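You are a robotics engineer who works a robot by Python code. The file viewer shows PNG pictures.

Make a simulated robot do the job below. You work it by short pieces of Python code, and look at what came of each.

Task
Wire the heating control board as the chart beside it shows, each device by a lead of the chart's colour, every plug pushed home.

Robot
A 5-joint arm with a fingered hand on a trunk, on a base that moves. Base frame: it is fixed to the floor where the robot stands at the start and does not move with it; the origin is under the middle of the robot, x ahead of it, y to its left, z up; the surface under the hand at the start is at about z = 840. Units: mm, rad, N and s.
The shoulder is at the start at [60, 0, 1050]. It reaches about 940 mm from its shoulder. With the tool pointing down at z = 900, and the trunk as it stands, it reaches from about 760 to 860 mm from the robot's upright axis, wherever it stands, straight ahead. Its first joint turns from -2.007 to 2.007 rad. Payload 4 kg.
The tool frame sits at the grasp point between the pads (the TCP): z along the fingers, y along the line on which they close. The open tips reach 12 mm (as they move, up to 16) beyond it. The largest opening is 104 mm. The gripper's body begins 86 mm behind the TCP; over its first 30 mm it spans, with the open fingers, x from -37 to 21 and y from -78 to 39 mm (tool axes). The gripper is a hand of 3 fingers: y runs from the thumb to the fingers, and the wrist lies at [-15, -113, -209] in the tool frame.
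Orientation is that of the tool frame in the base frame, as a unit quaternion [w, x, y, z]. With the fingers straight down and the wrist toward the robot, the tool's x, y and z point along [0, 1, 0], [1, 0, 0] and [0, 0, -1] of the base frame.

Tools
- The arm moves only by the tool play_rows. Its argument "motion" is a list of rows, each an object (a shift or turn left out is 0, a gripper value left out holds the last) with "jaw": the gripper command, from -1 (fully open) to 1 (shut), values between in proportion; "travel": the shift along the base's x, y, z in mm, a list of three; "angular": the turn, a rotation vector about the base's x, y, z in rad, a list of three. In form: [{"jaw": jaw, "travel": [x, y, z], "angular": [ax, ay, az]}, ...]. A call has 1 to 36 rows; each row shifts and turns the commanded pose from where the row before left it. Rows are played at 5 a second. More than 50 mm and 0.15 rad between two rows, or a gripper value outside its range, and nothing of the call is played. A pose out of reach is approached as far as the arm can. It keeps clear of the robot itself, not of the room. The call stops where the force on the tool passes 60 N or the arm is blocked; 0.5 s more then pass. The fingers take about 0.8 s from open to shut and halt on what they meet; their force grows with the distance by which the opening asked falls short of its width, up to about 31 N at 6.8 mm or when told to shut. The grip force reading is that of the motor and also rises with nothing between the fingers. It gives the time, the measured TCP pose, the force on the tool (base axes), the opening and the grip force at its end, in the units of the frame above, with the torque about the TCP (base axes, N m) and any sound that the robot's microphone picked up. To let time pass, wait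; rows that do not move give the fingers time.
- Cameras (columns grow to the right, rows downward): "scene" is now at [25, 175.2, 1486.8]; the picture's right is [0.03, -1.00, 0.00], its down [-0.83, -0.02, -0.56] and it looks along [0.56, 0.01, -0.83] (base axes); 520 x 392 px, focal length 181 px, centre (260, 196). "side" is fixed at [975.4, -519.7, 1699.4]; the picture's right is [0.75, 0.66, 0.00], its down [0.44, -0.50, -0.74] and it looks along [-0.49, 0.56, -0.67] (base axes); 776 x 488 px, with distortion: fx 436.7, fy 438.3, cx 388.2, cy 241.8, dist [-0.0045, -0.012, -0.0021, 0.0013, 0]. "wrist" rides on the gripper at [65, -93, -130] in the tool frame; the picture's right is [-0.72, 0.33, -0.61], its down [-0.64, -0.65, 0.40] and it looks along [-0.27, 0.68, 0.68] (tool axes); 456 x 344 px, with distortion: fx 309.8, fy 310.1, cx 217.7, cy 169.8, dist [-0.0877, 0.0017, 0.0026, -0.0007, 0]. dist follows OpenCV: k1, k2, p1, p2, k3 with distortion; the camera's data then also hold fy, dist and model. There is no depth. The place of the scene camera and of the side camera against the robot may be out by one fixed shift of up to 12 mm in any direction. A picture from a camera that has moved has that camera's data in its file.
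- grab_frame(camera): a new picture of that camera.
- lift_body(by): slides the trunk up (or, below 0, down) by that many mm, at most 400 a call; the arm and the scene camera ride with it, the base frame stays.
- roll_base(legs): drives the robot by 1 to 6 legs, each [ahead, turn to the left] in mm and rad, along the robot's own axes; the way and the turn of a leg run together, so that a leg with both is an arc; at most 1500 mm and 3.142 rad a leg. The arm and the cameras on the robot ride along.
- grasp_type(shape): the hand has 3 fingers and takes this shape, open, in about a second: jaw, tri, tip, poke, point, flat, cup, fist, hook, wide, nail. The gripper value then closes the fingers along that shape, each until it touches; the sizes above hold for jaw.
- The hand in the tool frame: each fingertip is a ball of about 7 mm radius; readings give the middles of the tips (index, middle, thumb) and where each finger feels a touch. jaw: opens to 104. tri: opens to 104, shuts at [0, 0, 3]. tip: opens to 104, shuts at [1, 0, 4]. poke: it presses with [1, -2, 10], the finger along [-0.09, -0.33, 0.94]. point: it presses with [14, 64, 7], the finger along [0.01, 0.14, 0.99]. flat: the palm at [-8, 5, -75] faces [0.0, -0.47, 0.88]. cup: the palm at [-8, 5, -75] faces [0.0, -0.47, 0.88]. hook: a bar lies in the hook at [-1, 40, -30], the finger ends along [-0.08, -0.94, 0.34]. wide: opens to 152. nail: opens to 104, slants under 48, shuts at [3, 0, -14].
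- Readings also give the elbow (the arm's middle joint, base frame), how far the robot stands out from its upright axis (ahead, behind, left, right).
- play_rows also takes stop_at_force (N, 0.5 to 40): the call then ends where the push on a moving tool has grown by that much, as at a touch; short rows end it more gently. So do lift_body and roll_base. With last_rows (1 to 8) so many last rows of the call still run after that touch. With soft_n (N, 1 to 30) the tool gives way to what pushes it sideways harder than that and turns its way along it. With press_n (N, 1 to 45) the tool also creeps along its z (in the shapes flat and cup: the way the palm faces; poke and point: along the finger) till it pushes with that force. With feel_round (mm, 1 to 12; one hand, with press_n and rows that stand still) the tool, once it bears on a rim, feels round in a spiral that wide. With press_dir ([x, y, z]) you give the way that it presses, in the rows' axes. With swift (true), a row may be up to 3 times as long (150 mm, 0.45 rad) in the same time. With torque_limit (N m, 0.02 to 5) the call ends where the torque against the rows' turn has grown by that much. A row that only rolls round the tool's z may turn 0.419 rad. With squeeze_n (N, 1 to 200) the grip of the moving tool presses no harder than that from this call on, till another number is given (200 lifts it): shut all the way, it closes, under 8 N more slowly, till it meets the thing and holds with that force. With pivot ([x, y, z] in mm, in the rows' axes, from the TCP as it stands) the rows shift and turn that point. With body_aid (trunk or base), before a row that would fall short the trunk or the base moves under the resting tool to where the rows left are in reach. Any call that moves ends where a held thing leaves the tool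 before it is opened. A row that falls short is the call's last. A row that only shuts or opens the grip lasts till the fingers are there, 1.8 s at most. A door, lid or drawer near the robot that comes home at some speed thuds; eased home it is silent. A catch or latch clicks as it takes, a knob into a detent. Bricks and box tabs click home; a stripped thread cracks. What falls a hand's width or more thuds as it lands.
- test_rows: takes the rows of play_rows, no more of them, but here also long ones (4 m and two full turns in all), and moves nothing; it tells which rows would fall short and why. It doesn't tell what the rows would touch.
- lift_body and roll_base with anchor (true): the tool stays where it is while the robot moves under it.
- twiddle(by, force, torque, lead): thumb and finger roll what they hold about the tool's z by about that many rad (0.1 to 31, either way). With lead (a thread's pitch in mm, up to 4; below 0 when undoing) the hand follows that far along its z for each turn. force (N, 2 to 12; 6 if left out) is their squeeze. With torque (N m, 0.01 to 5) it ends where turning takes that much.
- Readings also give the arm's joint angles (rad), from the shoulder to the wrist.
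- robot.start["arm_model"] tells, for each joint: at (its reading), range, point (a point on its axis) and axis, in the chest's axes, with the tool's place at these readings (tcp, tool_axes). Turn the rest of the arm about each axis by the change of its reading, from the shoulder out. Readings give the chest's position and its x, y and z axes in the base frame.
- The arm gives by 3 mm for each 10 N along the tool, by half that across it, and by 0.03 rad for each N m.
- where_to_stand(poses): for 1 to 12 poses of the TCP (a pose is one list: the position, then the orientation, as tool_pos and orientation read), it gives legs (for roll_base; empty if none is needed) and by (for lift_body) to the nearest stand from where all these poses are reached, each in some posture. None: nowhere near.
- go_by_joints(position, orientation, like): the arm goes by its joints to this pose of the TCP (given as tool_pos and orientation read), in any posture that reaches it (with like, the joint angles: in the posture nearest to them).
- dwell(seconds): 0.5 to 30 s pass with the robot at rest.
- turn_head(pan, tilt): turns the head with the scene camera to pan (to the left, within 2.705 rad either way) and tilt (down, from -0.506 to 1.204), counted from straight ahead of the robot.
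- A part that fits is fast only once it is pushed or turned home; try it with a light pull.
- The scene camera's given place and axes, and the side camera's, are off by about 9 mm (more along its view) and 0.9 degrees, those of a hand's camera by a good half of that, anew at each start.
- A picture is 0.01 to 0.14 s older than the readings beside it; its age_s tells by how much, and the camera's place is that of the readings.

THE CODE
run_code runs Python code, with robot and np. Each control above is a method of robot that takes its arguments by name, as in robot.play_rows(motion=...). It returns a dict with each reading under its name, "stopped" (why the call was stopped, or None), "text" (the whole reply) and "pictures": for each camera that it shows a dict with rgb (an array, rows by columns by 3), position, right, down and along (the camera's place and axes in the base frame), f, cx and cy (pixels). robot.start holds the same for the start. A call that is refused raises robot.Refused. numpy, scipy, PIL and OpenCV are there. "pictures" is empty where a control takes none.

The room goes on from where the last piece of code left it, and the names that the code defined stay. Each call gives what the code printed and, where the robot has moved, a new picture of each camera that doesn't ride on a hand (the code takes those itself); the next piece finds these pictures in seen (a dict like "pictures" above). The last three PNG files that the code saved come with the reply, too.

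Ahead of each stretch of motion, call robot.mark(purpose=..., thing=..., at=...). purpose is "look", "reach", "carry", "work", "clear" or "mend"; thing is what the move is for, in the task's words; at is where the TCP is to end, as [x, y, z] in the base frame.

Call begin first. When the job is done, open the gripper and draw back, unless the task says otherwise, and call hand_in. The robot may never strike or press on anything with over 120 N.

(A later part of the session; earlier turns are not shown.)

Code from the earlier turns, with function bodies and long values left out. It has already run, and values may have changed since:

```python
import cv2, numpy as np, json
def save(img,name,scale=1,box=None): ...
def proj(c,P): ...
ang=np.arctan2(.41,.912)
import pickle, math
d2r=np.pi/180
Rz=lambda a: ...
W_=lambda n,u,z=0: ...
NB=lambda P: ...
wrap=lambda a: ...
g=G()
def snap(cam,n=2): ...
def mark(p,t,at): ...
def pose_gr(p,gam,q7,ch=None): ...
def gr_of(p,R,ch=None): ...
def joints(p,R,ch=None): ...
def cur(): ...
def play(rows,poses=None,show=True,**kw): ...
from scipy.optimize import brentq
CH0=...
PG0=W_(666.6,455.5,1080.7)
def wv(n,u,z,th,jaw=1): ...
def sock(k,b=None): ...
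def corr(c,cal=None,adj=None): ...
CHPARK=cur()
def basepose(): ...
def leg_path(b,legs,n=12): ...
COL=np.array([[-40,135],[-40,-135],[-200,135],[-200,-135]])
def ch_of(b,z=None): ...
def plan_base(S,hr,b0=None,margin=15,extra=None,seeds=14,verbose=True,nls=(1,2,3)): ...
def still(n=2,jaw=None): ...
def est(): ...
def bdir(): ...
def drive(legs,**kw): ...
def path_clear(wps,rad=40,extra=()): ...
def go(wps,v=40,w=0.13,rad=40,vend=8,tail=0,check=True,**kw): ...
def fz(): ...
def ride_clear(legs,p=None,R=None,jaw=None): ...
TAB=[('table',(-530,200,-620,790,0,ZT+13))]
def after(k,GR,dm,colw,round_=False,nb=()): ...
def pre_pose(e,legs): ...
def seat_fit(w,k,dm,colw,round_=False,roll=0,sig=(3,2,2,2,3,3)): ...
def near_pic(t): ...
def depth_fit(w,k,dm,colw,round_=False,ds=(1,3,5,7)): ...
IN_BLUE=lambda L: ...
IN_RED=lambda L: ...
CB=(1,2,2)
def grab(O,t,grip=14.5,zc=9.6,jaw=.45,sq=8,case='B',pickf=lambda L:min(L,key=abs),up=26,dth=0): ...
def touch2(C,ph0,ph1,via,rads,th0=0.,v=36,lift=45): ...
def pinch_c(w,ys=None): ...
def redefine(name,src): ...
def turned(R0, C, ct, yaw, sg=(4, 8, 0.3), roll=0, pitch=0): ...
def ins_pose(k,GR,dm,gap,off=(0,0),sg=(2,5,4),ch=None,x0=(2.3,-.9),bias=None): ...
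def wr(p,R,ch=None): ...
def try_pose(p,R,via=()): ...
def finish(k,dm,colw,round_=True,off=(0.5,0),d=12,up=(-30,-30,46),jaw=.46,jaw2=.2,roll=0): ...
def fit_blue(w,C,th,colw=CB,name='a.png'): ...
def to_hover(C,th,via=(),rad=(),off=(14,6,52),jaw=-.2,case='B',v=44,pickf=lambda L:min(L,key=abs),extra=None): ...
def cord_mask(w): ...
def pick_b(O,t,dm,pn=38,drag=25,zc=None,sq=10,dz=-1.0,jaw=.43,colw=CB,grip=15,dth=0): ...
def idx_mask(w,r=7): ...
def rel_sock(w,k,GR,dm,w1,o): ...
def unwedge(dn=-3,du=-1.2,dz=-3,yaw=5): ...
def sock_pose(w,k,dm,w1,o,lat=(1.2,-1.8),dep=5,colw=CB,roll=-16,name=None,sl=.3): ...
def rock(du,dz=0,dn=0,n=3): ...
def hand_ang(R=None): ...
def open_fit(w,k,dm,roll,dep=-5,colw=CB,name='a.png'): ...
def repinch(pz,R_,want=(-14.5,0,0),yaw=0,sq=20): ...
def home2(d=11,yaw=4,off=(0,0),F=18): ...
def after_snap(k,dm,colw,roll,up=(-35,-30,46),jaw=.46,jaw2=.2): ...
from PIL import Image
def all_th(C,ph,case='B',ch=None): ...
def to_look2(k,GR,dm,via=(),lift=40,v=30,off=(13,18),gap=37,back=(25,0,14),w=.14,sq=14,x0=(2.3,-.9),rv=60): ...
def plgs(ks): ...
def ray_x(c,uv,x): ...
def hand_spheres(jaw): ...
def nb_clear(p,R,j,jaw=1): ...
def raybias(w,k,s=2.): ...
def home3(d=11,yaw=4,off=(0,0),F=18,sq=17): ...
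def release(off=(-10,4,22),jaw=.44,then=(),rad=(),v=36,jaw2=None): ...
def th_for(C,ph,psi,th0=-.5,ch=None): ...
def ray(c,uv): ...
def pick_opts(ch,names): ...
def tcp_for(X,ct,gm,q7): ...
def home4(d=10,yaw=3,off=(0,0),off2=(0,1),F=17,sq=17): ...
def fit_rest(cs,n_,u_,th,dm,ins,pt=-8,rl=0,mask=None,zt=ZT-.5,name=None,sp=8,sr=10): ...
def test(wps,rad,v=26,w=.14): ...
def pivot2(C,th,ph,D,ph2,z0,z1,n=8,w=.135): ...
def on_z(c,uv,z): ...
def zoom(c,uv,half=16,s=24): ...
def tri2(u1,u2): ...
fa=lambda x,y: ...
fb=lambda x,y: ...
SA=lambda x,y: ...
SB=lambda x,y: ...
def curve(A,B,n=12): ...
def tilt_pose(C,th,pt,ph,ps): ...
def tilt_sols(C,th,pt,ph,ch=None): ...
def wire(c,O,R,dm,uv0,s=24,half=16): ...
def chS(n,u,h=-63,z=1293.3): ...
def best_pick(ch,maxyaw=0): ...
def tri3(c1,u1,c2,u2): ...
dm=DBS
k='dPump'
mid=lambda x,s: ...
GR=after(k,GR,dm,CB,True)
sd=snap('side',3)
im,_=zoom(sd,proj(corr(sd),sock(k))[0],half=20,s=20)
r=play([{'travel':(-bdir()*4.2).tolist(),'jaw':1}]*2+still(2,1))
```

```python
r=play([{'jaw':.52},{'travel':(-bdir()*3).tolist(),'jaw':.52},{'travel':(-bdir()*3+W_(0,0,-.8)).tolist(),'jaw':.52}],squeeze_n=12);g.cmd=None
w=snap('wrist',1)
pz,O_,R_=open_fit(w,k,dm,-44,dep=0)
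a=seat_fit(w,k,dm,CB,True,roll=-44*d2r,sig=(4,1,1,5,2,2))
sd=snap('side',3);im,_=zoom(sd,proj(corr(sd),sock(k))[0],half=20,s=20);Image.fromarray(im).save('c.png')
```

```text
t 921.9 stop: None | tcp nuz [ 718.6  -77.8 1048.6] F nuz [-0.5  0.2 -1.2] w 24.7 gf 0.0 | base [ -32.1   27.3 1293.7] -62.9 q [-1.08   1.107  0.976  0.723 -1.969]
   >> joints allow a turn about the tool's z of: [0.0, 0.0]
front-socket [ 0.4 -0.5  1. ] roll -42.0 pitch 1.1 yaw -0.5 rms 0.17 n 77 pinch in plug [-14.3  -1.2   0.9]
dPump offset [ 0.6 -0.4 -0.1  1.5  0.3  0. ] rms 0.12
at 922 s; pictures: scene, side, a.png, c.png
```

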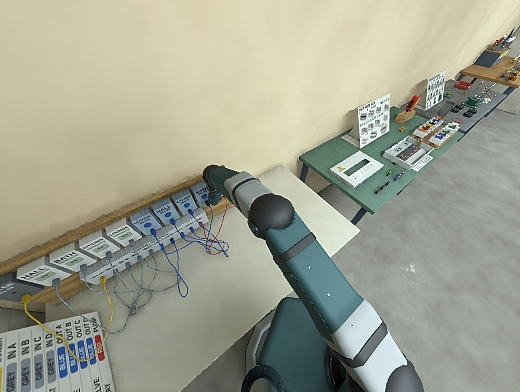

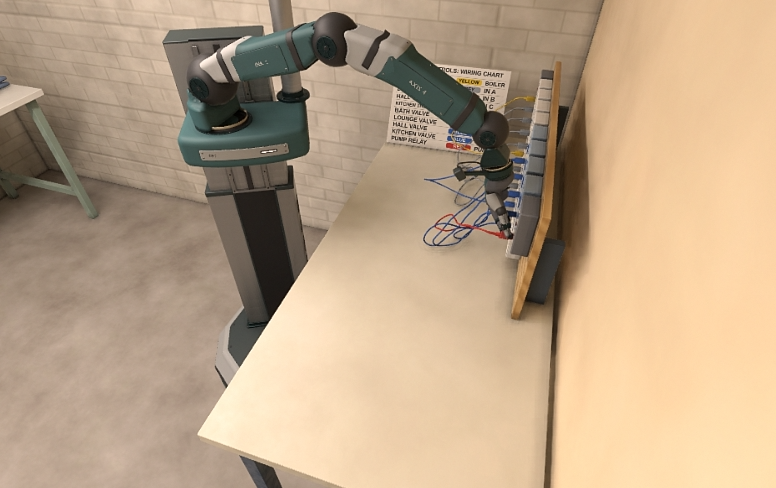

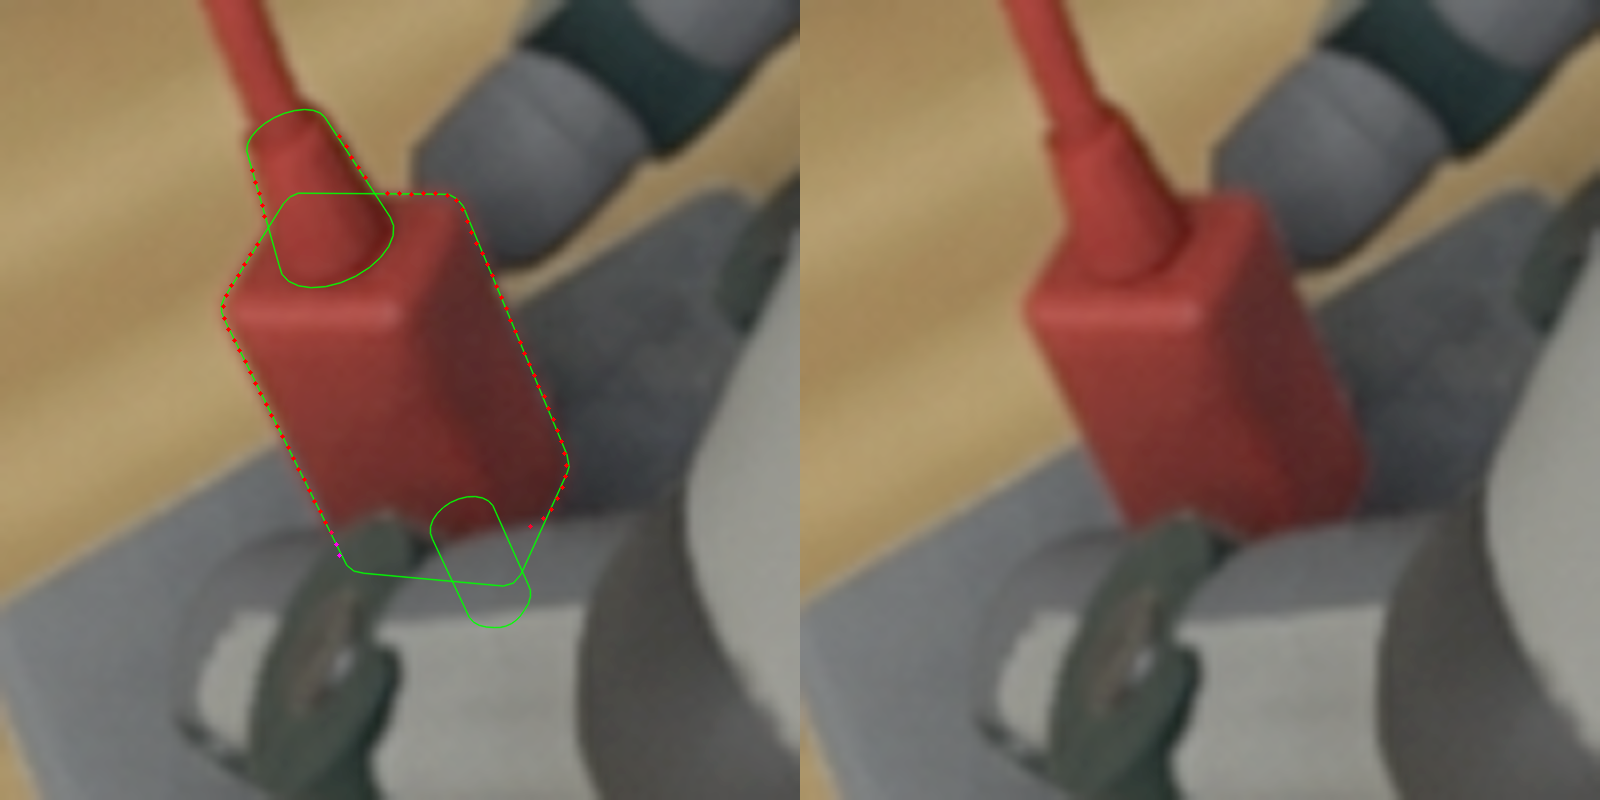

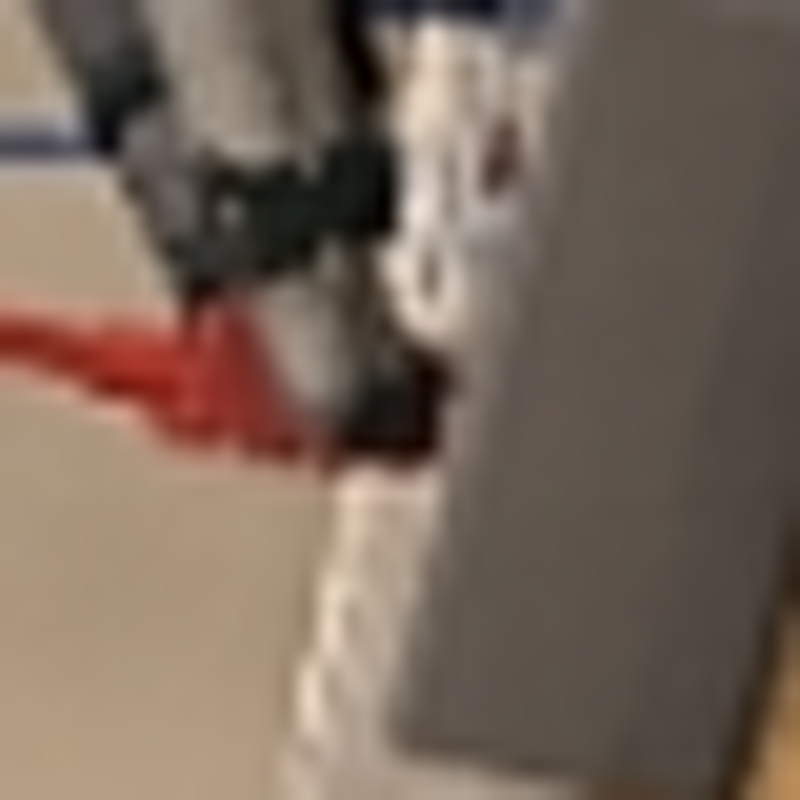

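```python
mark('work',g.thing,cur()[0])
d=R_@(np.array([-15.2,0,0.3])-pz)
r=play([{'travel':d.tolist(),'jaw':.52},{'jaw':1}]+still(2,1),squeeze_n=13);g.cmd=None
print('F',NB(np.array(r['mean force'])).round(1),r['fingertips'])
w=snap('wrist',1);a=seat_fit(w,k,dm,CB,True,roll=-43*d2r,sig=(4,1,1,3,2,2));wa=w
r=play([{'travel':(-bdir()*2.0).tolist(),'jaw':1}]+still(4,1));g.cmd=None
print('F',NB(np.array(r['mean force'])).round(1),r['fingertips'])
w=snap('wrist',1);a=seat_fit(w,k,dm,CB,True,roll=-43*d2r,sig=(4,1,1,3,2,2))
```

```text
t 924.0 stop: None | tcp nuz [ 716.4  -77.9 1047.8] F nuz [ 0.9 -1.3  1.1] w 9.1 gf 13.2 | base [ -32.    27.2 1293.8] -62.9 q [-1.08   1.107  0.981  0.719 -1.969]
   >> mean force: [1.55, -0.17, 0.2] | touch: [[1.7, 6.0, 4.0], -, [-0.2, -6.5, 3.1]] | joints allow a turn about the tool's z of: [0.0, 0.0]
F [ 1.3 -0.8  0.2] [[1.9, 10.3, 3.7], [-8.3, -3.6, -56.3], [0.9, -11.5, 3.5]]
dPump offset [ 0.2  0.1  0.7 -0.2  0.3  0.3] rms 0.16
t 925.1 stop: None | tcp nuz [ 716.   -77.8 1047.5] F nuz [ 4.5 -0.8  0.6] w 9.0 gf 12.8 | base [ -31.6   27.2 1293.7] -62.9 q [-1.08   1.103  0.988  0.712 -1.969]
   >> mean force: [5.14, 1.0, 1.45] | touch: [[1.4, 5.9, 4.5], -, [-0.7, -6.4, 2.9]] | joints allow a turn about the tool's z of: [0.0, 0.0]
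F [ 5.1 -1.2  1.4] [[1.9, 10.3, 3.7], [-9.2, -2.8, -58.8], [0.0, -11.5, 3.6]]
dPump offset [ 0.2  0.1  0.6 -0.5  0.2  0.3] rms 0.14
at 925 s; pictures: scene, side
```

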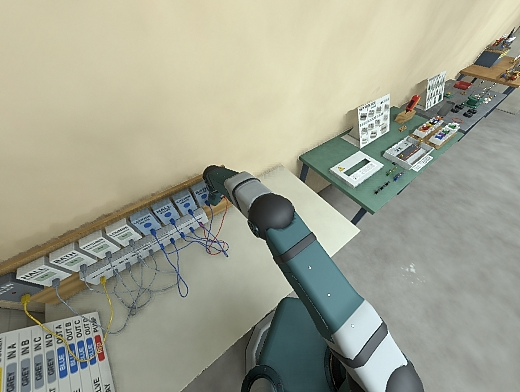

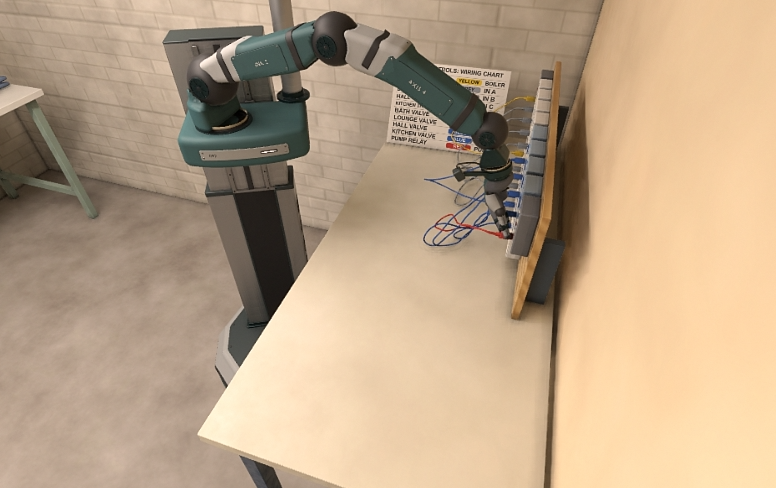

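```python
p,gm,q7=release(jaw=.48)
w1_,w2_=p+W_(-15,10,16),p+W_(-42,6,46)
for x in (p,(p+w1_)/2,w1_,(w1_+w2_)/2,w2_):
    R_=pose_gr(x,gm,q7);print(nb_clear(x,R_,'dBathV',.48)[0],nb_clear(x,R_,'dPump',.48)[0],end=' | ')
go([(w1_,gm,q7,.48),(w2_,gm,q7,.3)],v=22,rad=12,vend=12)
w=snap('wrist',1)
a=seat_fit(w,k,dm,CB,True,roll=-43*d2r)
Image.fromarray(a).save('a.png');save(w['rgb'],'b.png',2)
print(CH0,CHPARK,PG0)
```

```text
17.3 3.3 | 22.4 5.5 | 24.6 14.5 | 38.3 20.8 | 98.8 50.5 | t 928.6 stop: None | tcp nuz [ 673.1  -73.6 1092.8] F nuz [-0.7 -0.4  0.1] w 35.4 gf 0.1 | base [ -32.1   27.3 1293.7] -62.9 q [-1.087  0.881  1.278  0.646 -1.97 ]
   >> joints allow a turn about the tool's z of: [0.0, 0.0]
   err nuz [-1.3 -2.1 -0.8] rot [0.04 0.04 0.05]
dPump offset [ 0.1  1.   0.7 -0.1  0.5 -0.5] rms 0.10
{'TL': array([ 347.484,  883.907, 1102.031]), 'TR': array([ 515.222,  499.259, 1102.569]), 'BL': array([208.726, 819.361, 842.   ]), 'BR': array([378.329, 439.895, 842.   ]), 'baseR': array([551.067, 517.974, 842.   ]), 'baseL': array([381.465, 897.44 , 842.   ])} (array([  98.1,  842.4, 1082.1]), array([[-0.912, -0.328,  0.246],
       [-0.41 ,  0.728, -0.549],
       [ 0.001, -0.601, -0.799]])) [ 421.217  688.776 1080.7  ]
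at 929 s; pictures: scene, side, a.png, b.png
```

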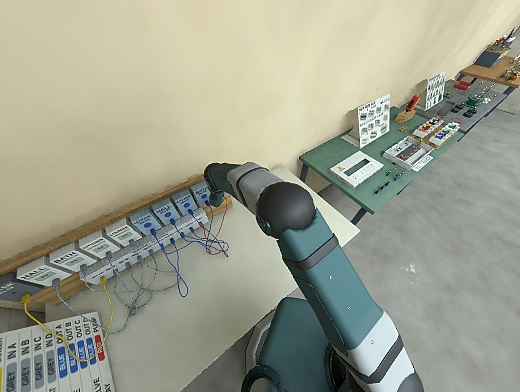

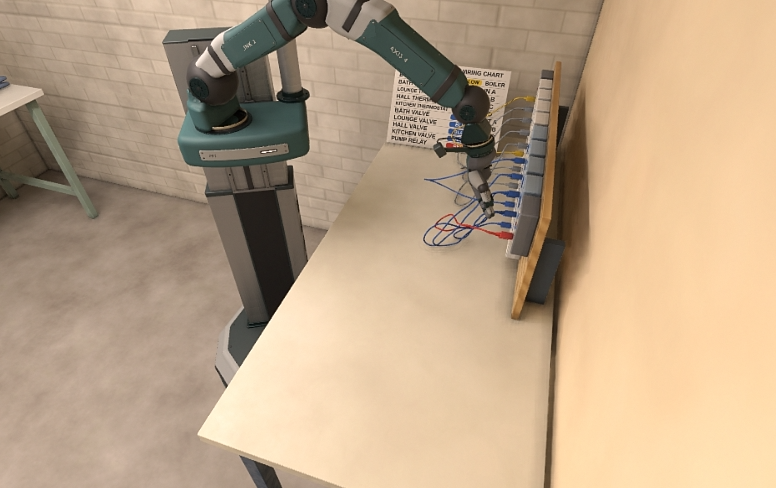

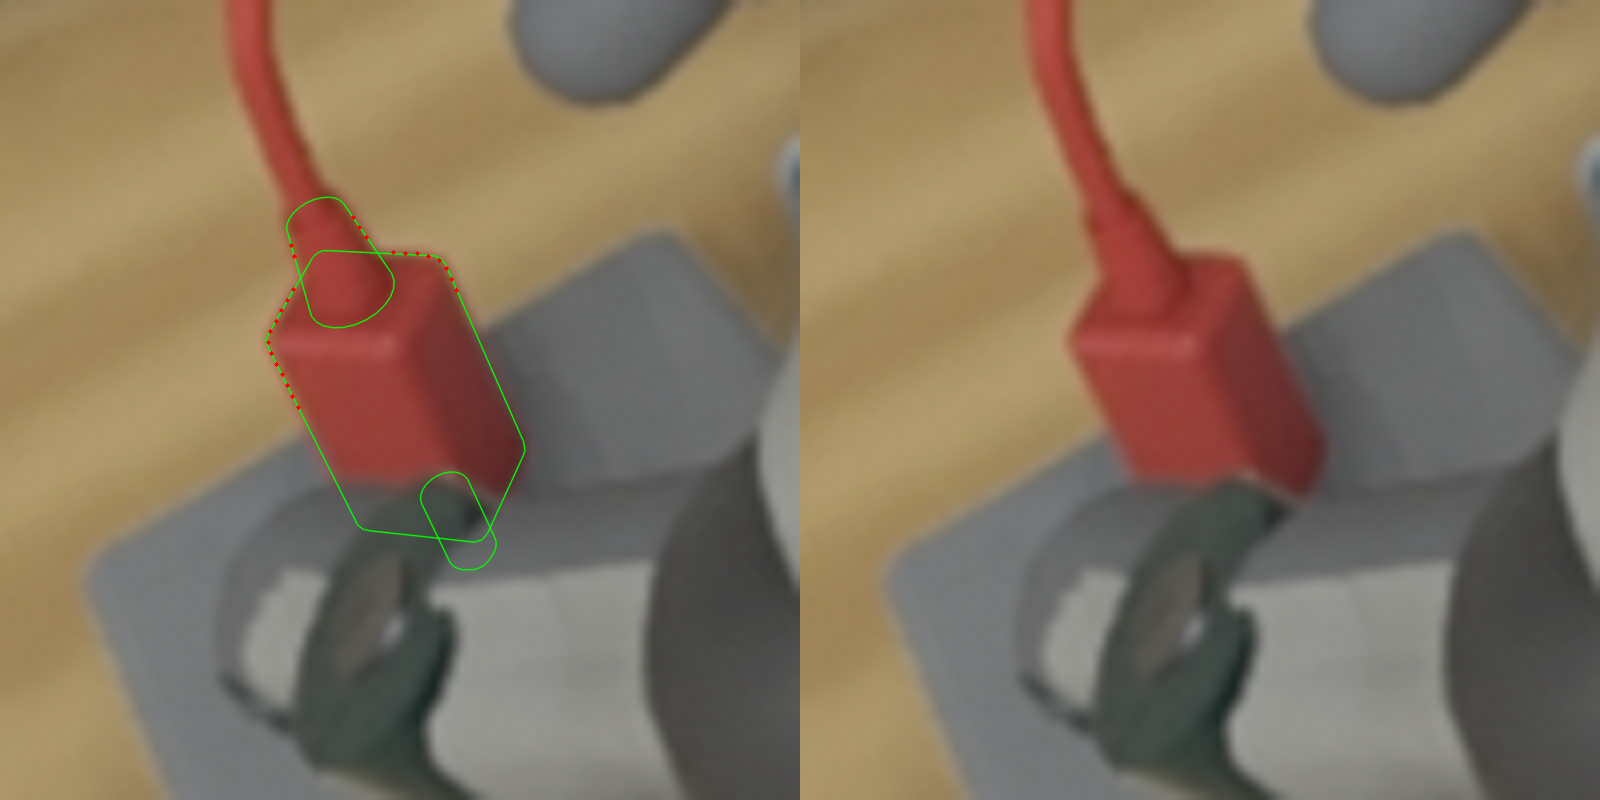

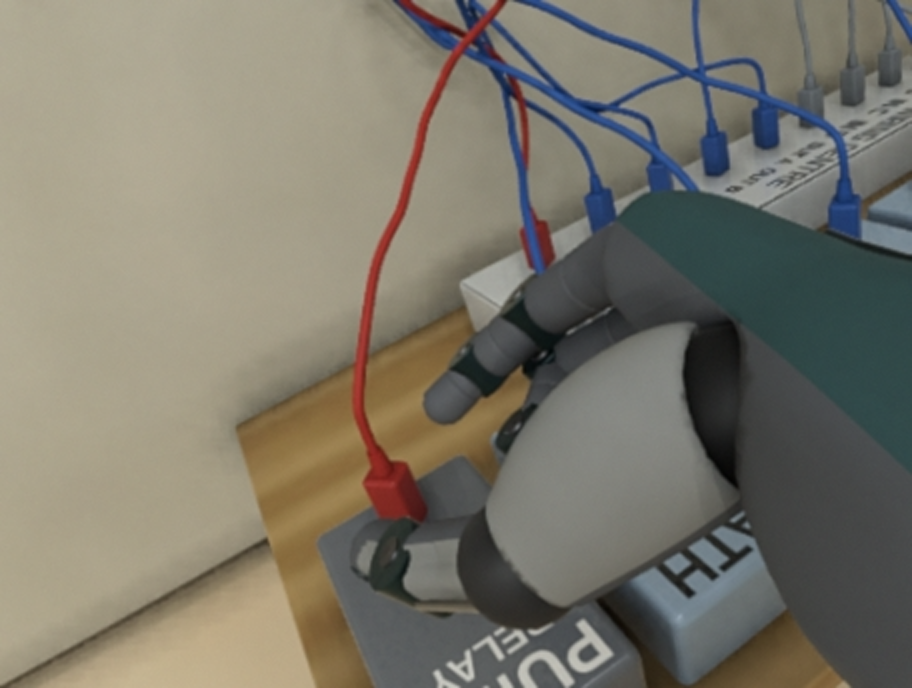

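```python
s0=robot.start['pictures'];print(s0.keys())
a=cv2.resize(s0['side']['rgb'][40:240,390:590],(900,900),interpolation=cv2.INTER_CUBIC)
sd=snap('side',3);sc=snap('scene',3)
b=cv2.resize(sd['rgb'][40:240,380:580],(900,900),interpolation=cv2.INTER_CUBIC)
Image.fromarray(np.hstack([a,b])).save('a.png')
Image.fromarray(cv2.resize(sc['rgb'][192:392,0:240],(1440,1200),interpolation=cv2.INTER_CUBIC)).save('b.png')
Image.fromarray(cv2.resize(s0['scene']['rgb'],(1300,980),interpolation=cv2.INTER_CUBIC)).save('c.png')
for k_ in CH0: print(k_,NB(CH0[k_]).round())
import os;print(sorted(os.listdir('.'))[:60])
```

```text
dict_keys(['scene', 'wrist', 'side'])
TL [ 679.  664. 1102.]
TR [ 675.  244. 1103.]
BL [526. 662. 842.]
BR [525. 246. 842.]
baseR [715. 246. 842.]
baseL [716. 662. 842.]
['.link', '.mark', '.new', '.shown', 'a.png', 'b.png', 'c.png', 'now.json', 'pics', 'printed.txt']
at 929 s; pictures: a.png, b.png, c.png
```

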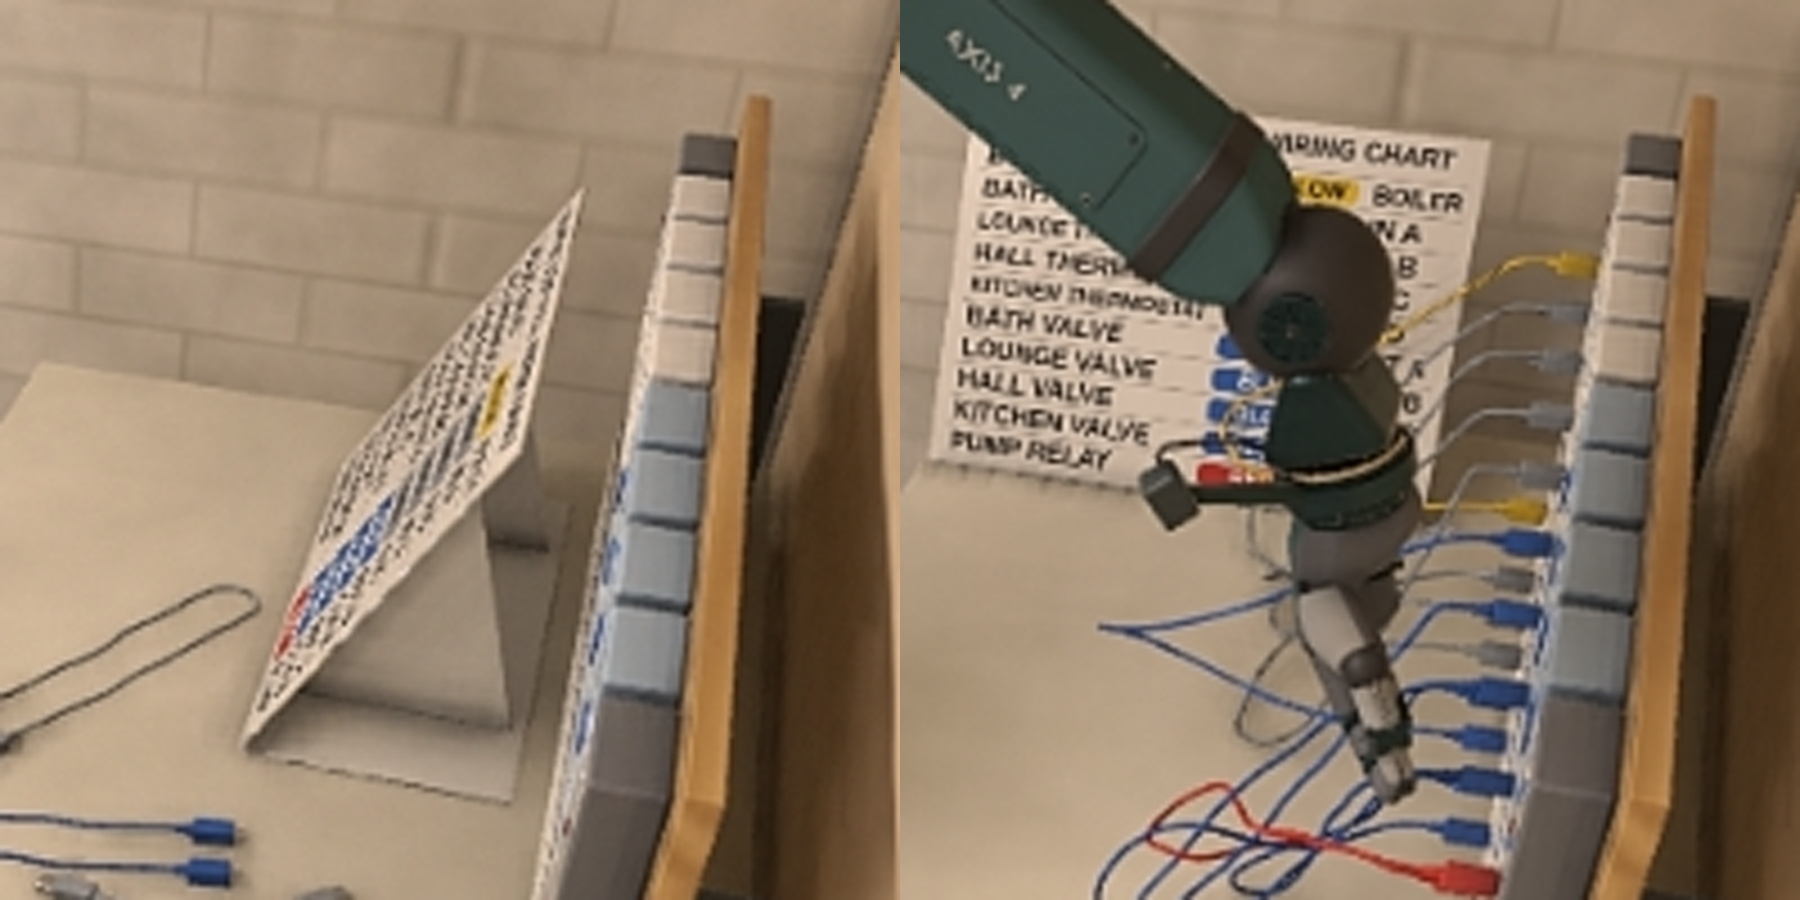

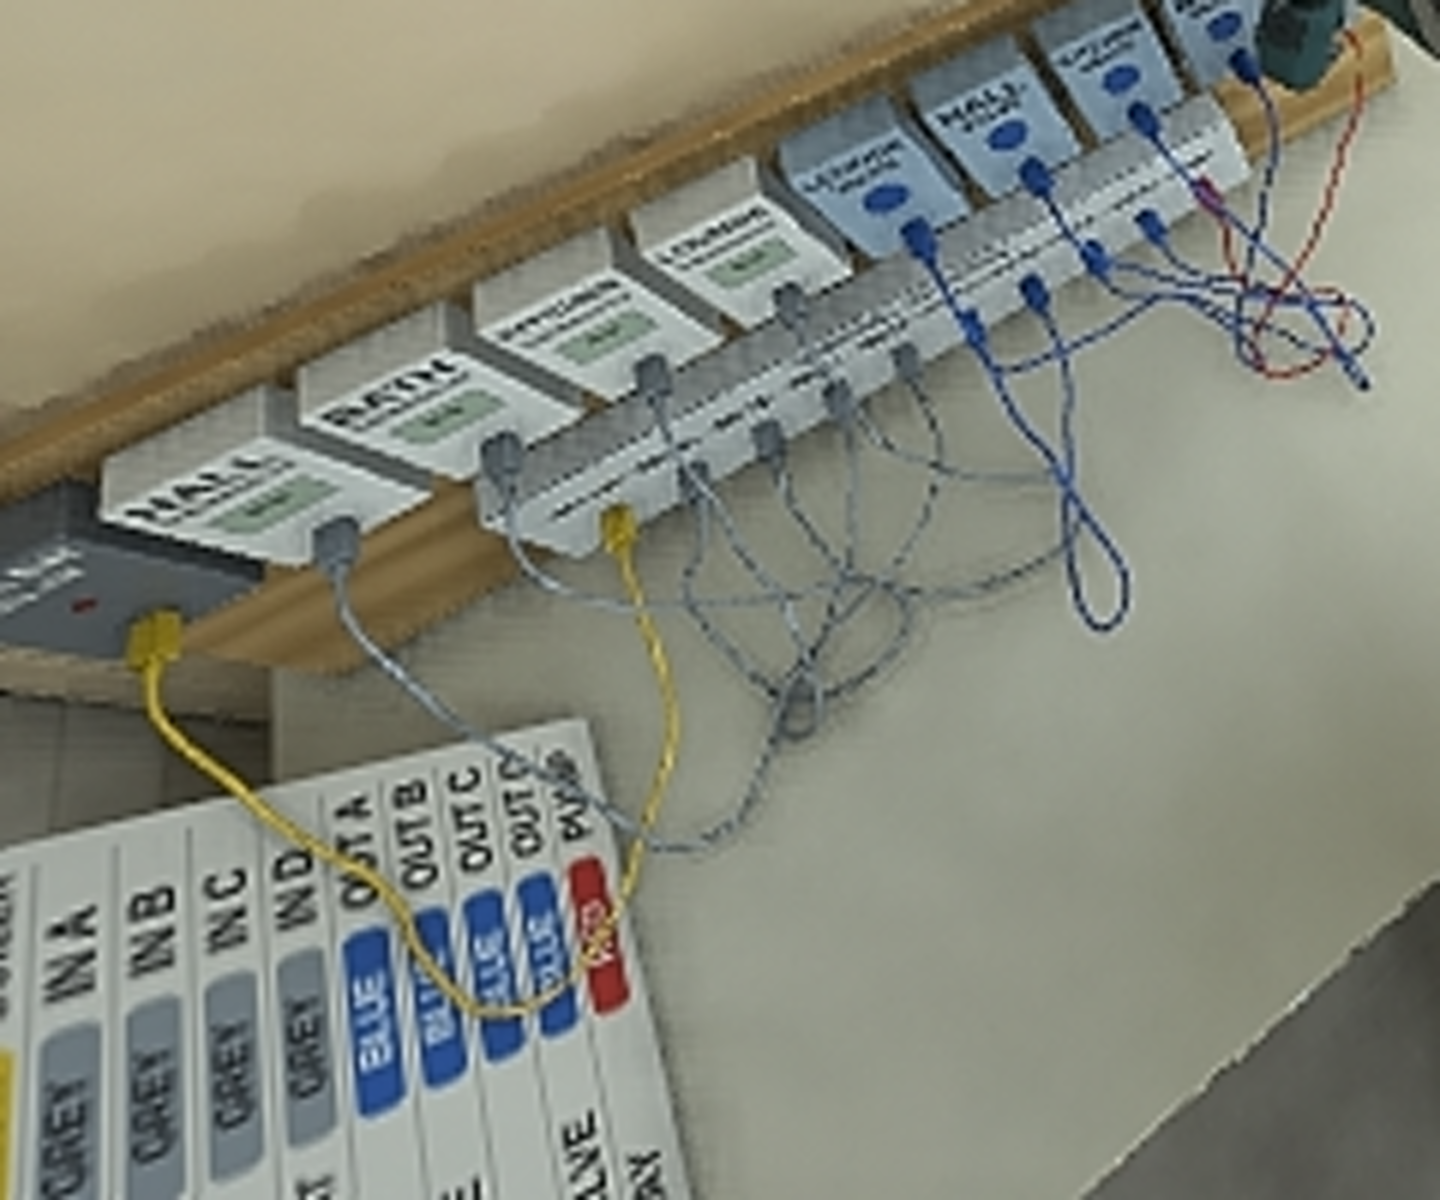

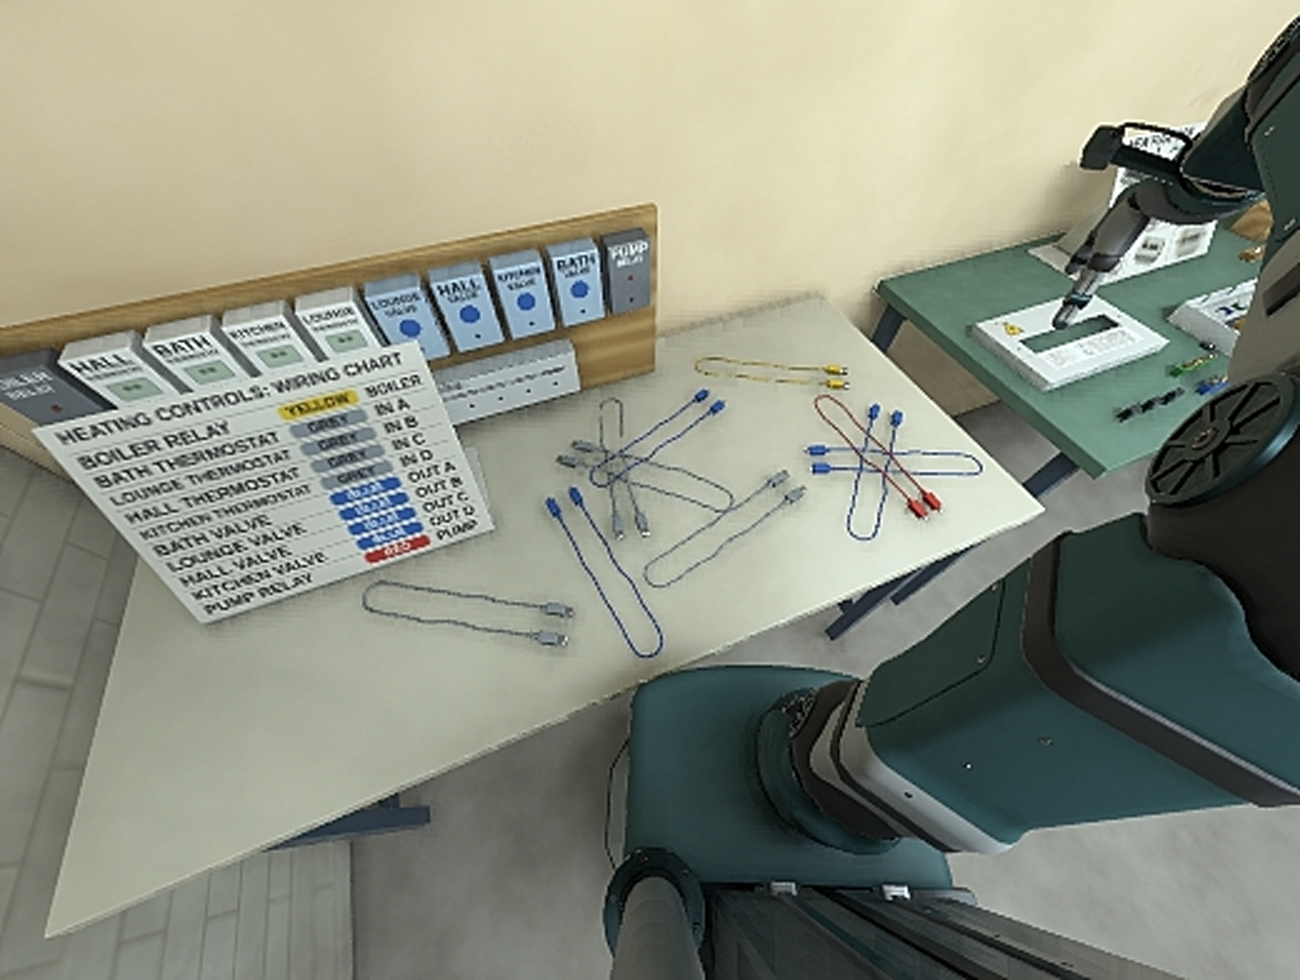

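```python
for S in [(105,220),(90,250),(70,230)]:
    print(S);L=plan_base(np.array(S),(-25,80),margin=14,seeds=8,nls=(1,2))
print(NB(CHPARK[0]),NB(CHPARK[1][:,1]),NB(CHPARK[1][:,2]))
print(COL)
```

```text
(105, 220)
legs [[-183.6, 0.919], [242.9, 0.803]] cost 9.1 end [ 56. 185.] 35.7 clear 115.0
(90, 250)
legs [[-207.7, 0.947], [255.3, 0.851]] cost 9.5 end [ 44. 211.] 40.1 clear 118.0
(70, 230)
legs [[-217.8, 0.855], [227.5, 0.833]] cost 9.1 end [ 20. 197.] 33.8 clear 149.0
[ 434.885  728.105 1082.1  ] [-0.001  0.799 -0.601] [-0.001 -0.601 -0.799]
[[ -40  135]
 [ -40 -135]
 [-200  135]
 [-200 -135]]
at 929 s; pictures: none, as the robot has not moved
```

```python
legs=[[-183.6,0.919],[242.9,0.803]];b1=leg_path(basepose(),legs,1)[-1];ch1=ch_of(b1)
hv=W_(435,745,1185)
f=lambda q:wrap(math.atan2(*pose_gr(hv,np.pi,q,ch1)[[1,0],1])-ang-90*d2r);q71=brentq(f,-1.5,.5)
e=(hv,np.pi,q71,-.2);e0=pre_pose(e,legs);print(NB(e0[0]).round(),q71,joints(hv,pose_gr(hv,np.pi,q71,ch1),ch1))
p,R=est();gm,q7,_=gr_of(p,R)
wps=[(p+W_(-60,-30,45),gm*.85+np.pi*.15,q7*.85+q71*.15,.2),e0];rad=[50,20]
print(path_clear(wps,rad,TAB),test(wps,rad,v=40,w=.145))
R0=pose_gr(e0[0],e0[1],e0[2]);print(ride_clear(legs,e0[0],R0,-1))
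b0=basepose()
for b in leg_path(b0,legs,4):
    print(NB(W_(b[0],b[1],0)+Rz(b[2]-b0[2])@(e0[0]-W_(b0[0],b0[1],0))).round(),end=' ')
```

```text
[ 464. -432. 1185.] -0.5521734390149707 (array([-0.395,  0.981,  0.782,  1.379, -0.552]), 670.0583231367409)
(58.7, 'dev', array([  0., -27.,   3.])) (17, 'every row is in reach', [[-0.53, 0.84, 1.07, 1.18, -0.8], [-0.4, 0.98, 0.78, 1.38, -0.55]])
((118.5, 'dev', array([  5.,  53., -32.])), array([ 435.,  745., 1185.]))
[ 464. -432. 1185.] [ 530. -268. 1185.] [ 558.  -94. 1185.] [ 544.   81. 1185.] [ 492.  249. 1185.] [ 515.  375. 1185.] [ 514.  503. 1185.] [ 487.  628. 1185.] [ 435.  745. 1185.]
at 929 s; pictures: scene, side
```

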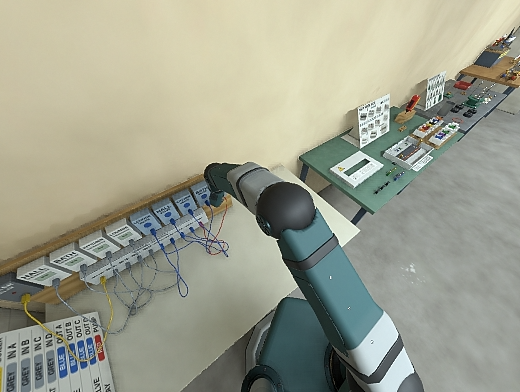

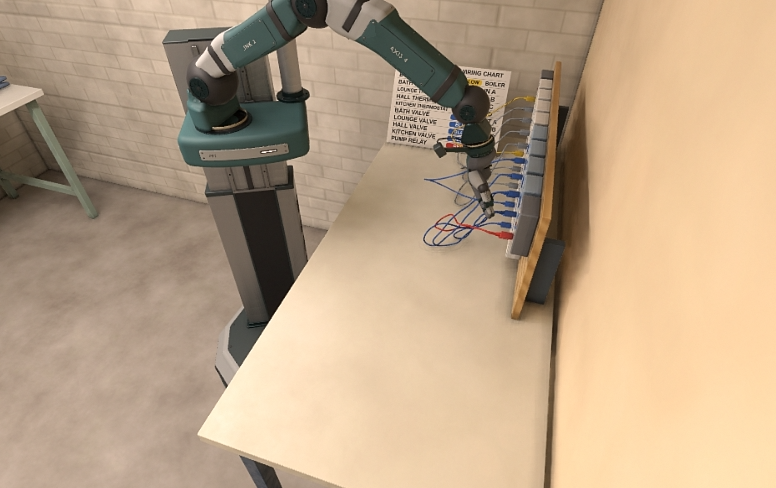

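```python
g.thing='chart'
bm=leg_path(b0,legs[:1],1)[-1];pm=W_(bm[0],bm[1],0)+Rz(bm[2]-b0[2])@(e0[0]-W_(b0[0],b0[1],0))
thm=90-legs[1][1]/d2r;em=wv(*NB(pm),thm,.2);print(NB(pm).round(),thm,em[2])
wps=[(p+W_(-55,15,60),gm*.8+np.pi*.2,q7*.8+em[2]*.2,.2),em];rad=[50,20]
print(path_clear(wps,rad,TAB),test(wps,rad,v=40,w=.145))
mark('reach',g.thing,CHPARK[0])
go(wps,v=40,w=.145,rad=rad,vend=10)
drive(legs[:1],anchor=True)
print(ride_clear(legs[1:]),gr_of(*cur()))
```

```text
[ 492.  249. 1185.] 43.99148905099489 -0.27008276373037055
(56.6, 'dev', array([  0., -27.,   3.])) (13, 'every row is in reach', [[-1.5, 0.71, 1.28, 1.1, -0.53], [-1.6, 0.76, 1.18, 1.2, -0.27]])
t 931.5 stop: None | tcp nuz [ 492.5  250.9 1184.4] F nuz [0.8 0.2 1.1] w 40.3 gf 0.1 | base [ -32.2   27.3 1293.7] -62.9 q [-1.597  0.77   1.164  1.208 -0.269]
   >> joints allow a turn about the tool's z of: [0.0, 0.0]
   err nuz [ 0.9  1.5 -0.6] rot [-0.13  0.1   0.04]
t 939.5 stop: None | tcp nuz [ 491.6  247.2 1184.8] F nuz [ 1.3  0.5 -0.3] w 40.3 gf 0.1 | base [-177.7  135.2 1293.2] -10.7 q [-0.396  0.997  0.754  1.396 -0.555]
((180.6, 'dev', array([-17.,  28., -75.])), array([ 438.,  745., 1185.])) (3.1473711470527537, -0.5544374232349205, -0.0016353299729470311)
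at 939 s; pictures: scene, side
```

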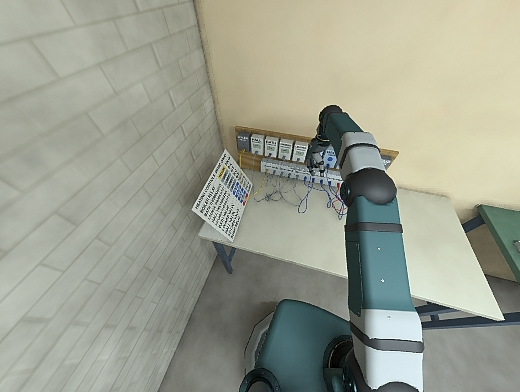

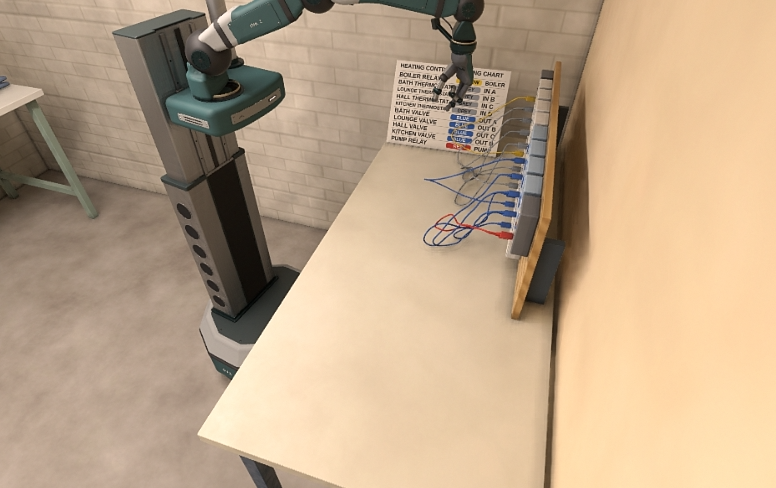

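```python
wA=snap('wrist',3);sdA=snap('side',4);scA=snap('scene',4)
save(wA['rgb'],'a.png',2)
Image.fromarray(cv2.resize(sdA['rgb'][80:260,400:580],(1260,1260),interpolation=cv2.INTER_CUBIC)).save('b.png')
Image.fromarray(cv2.resize(scA['rgb'][120:240,220:360],(1400,1200),interpolation=cv2.INTER_CUBIC)).save('c.png')
```

```text
at 939 s; pictures: a.png, b.png, c.png
```

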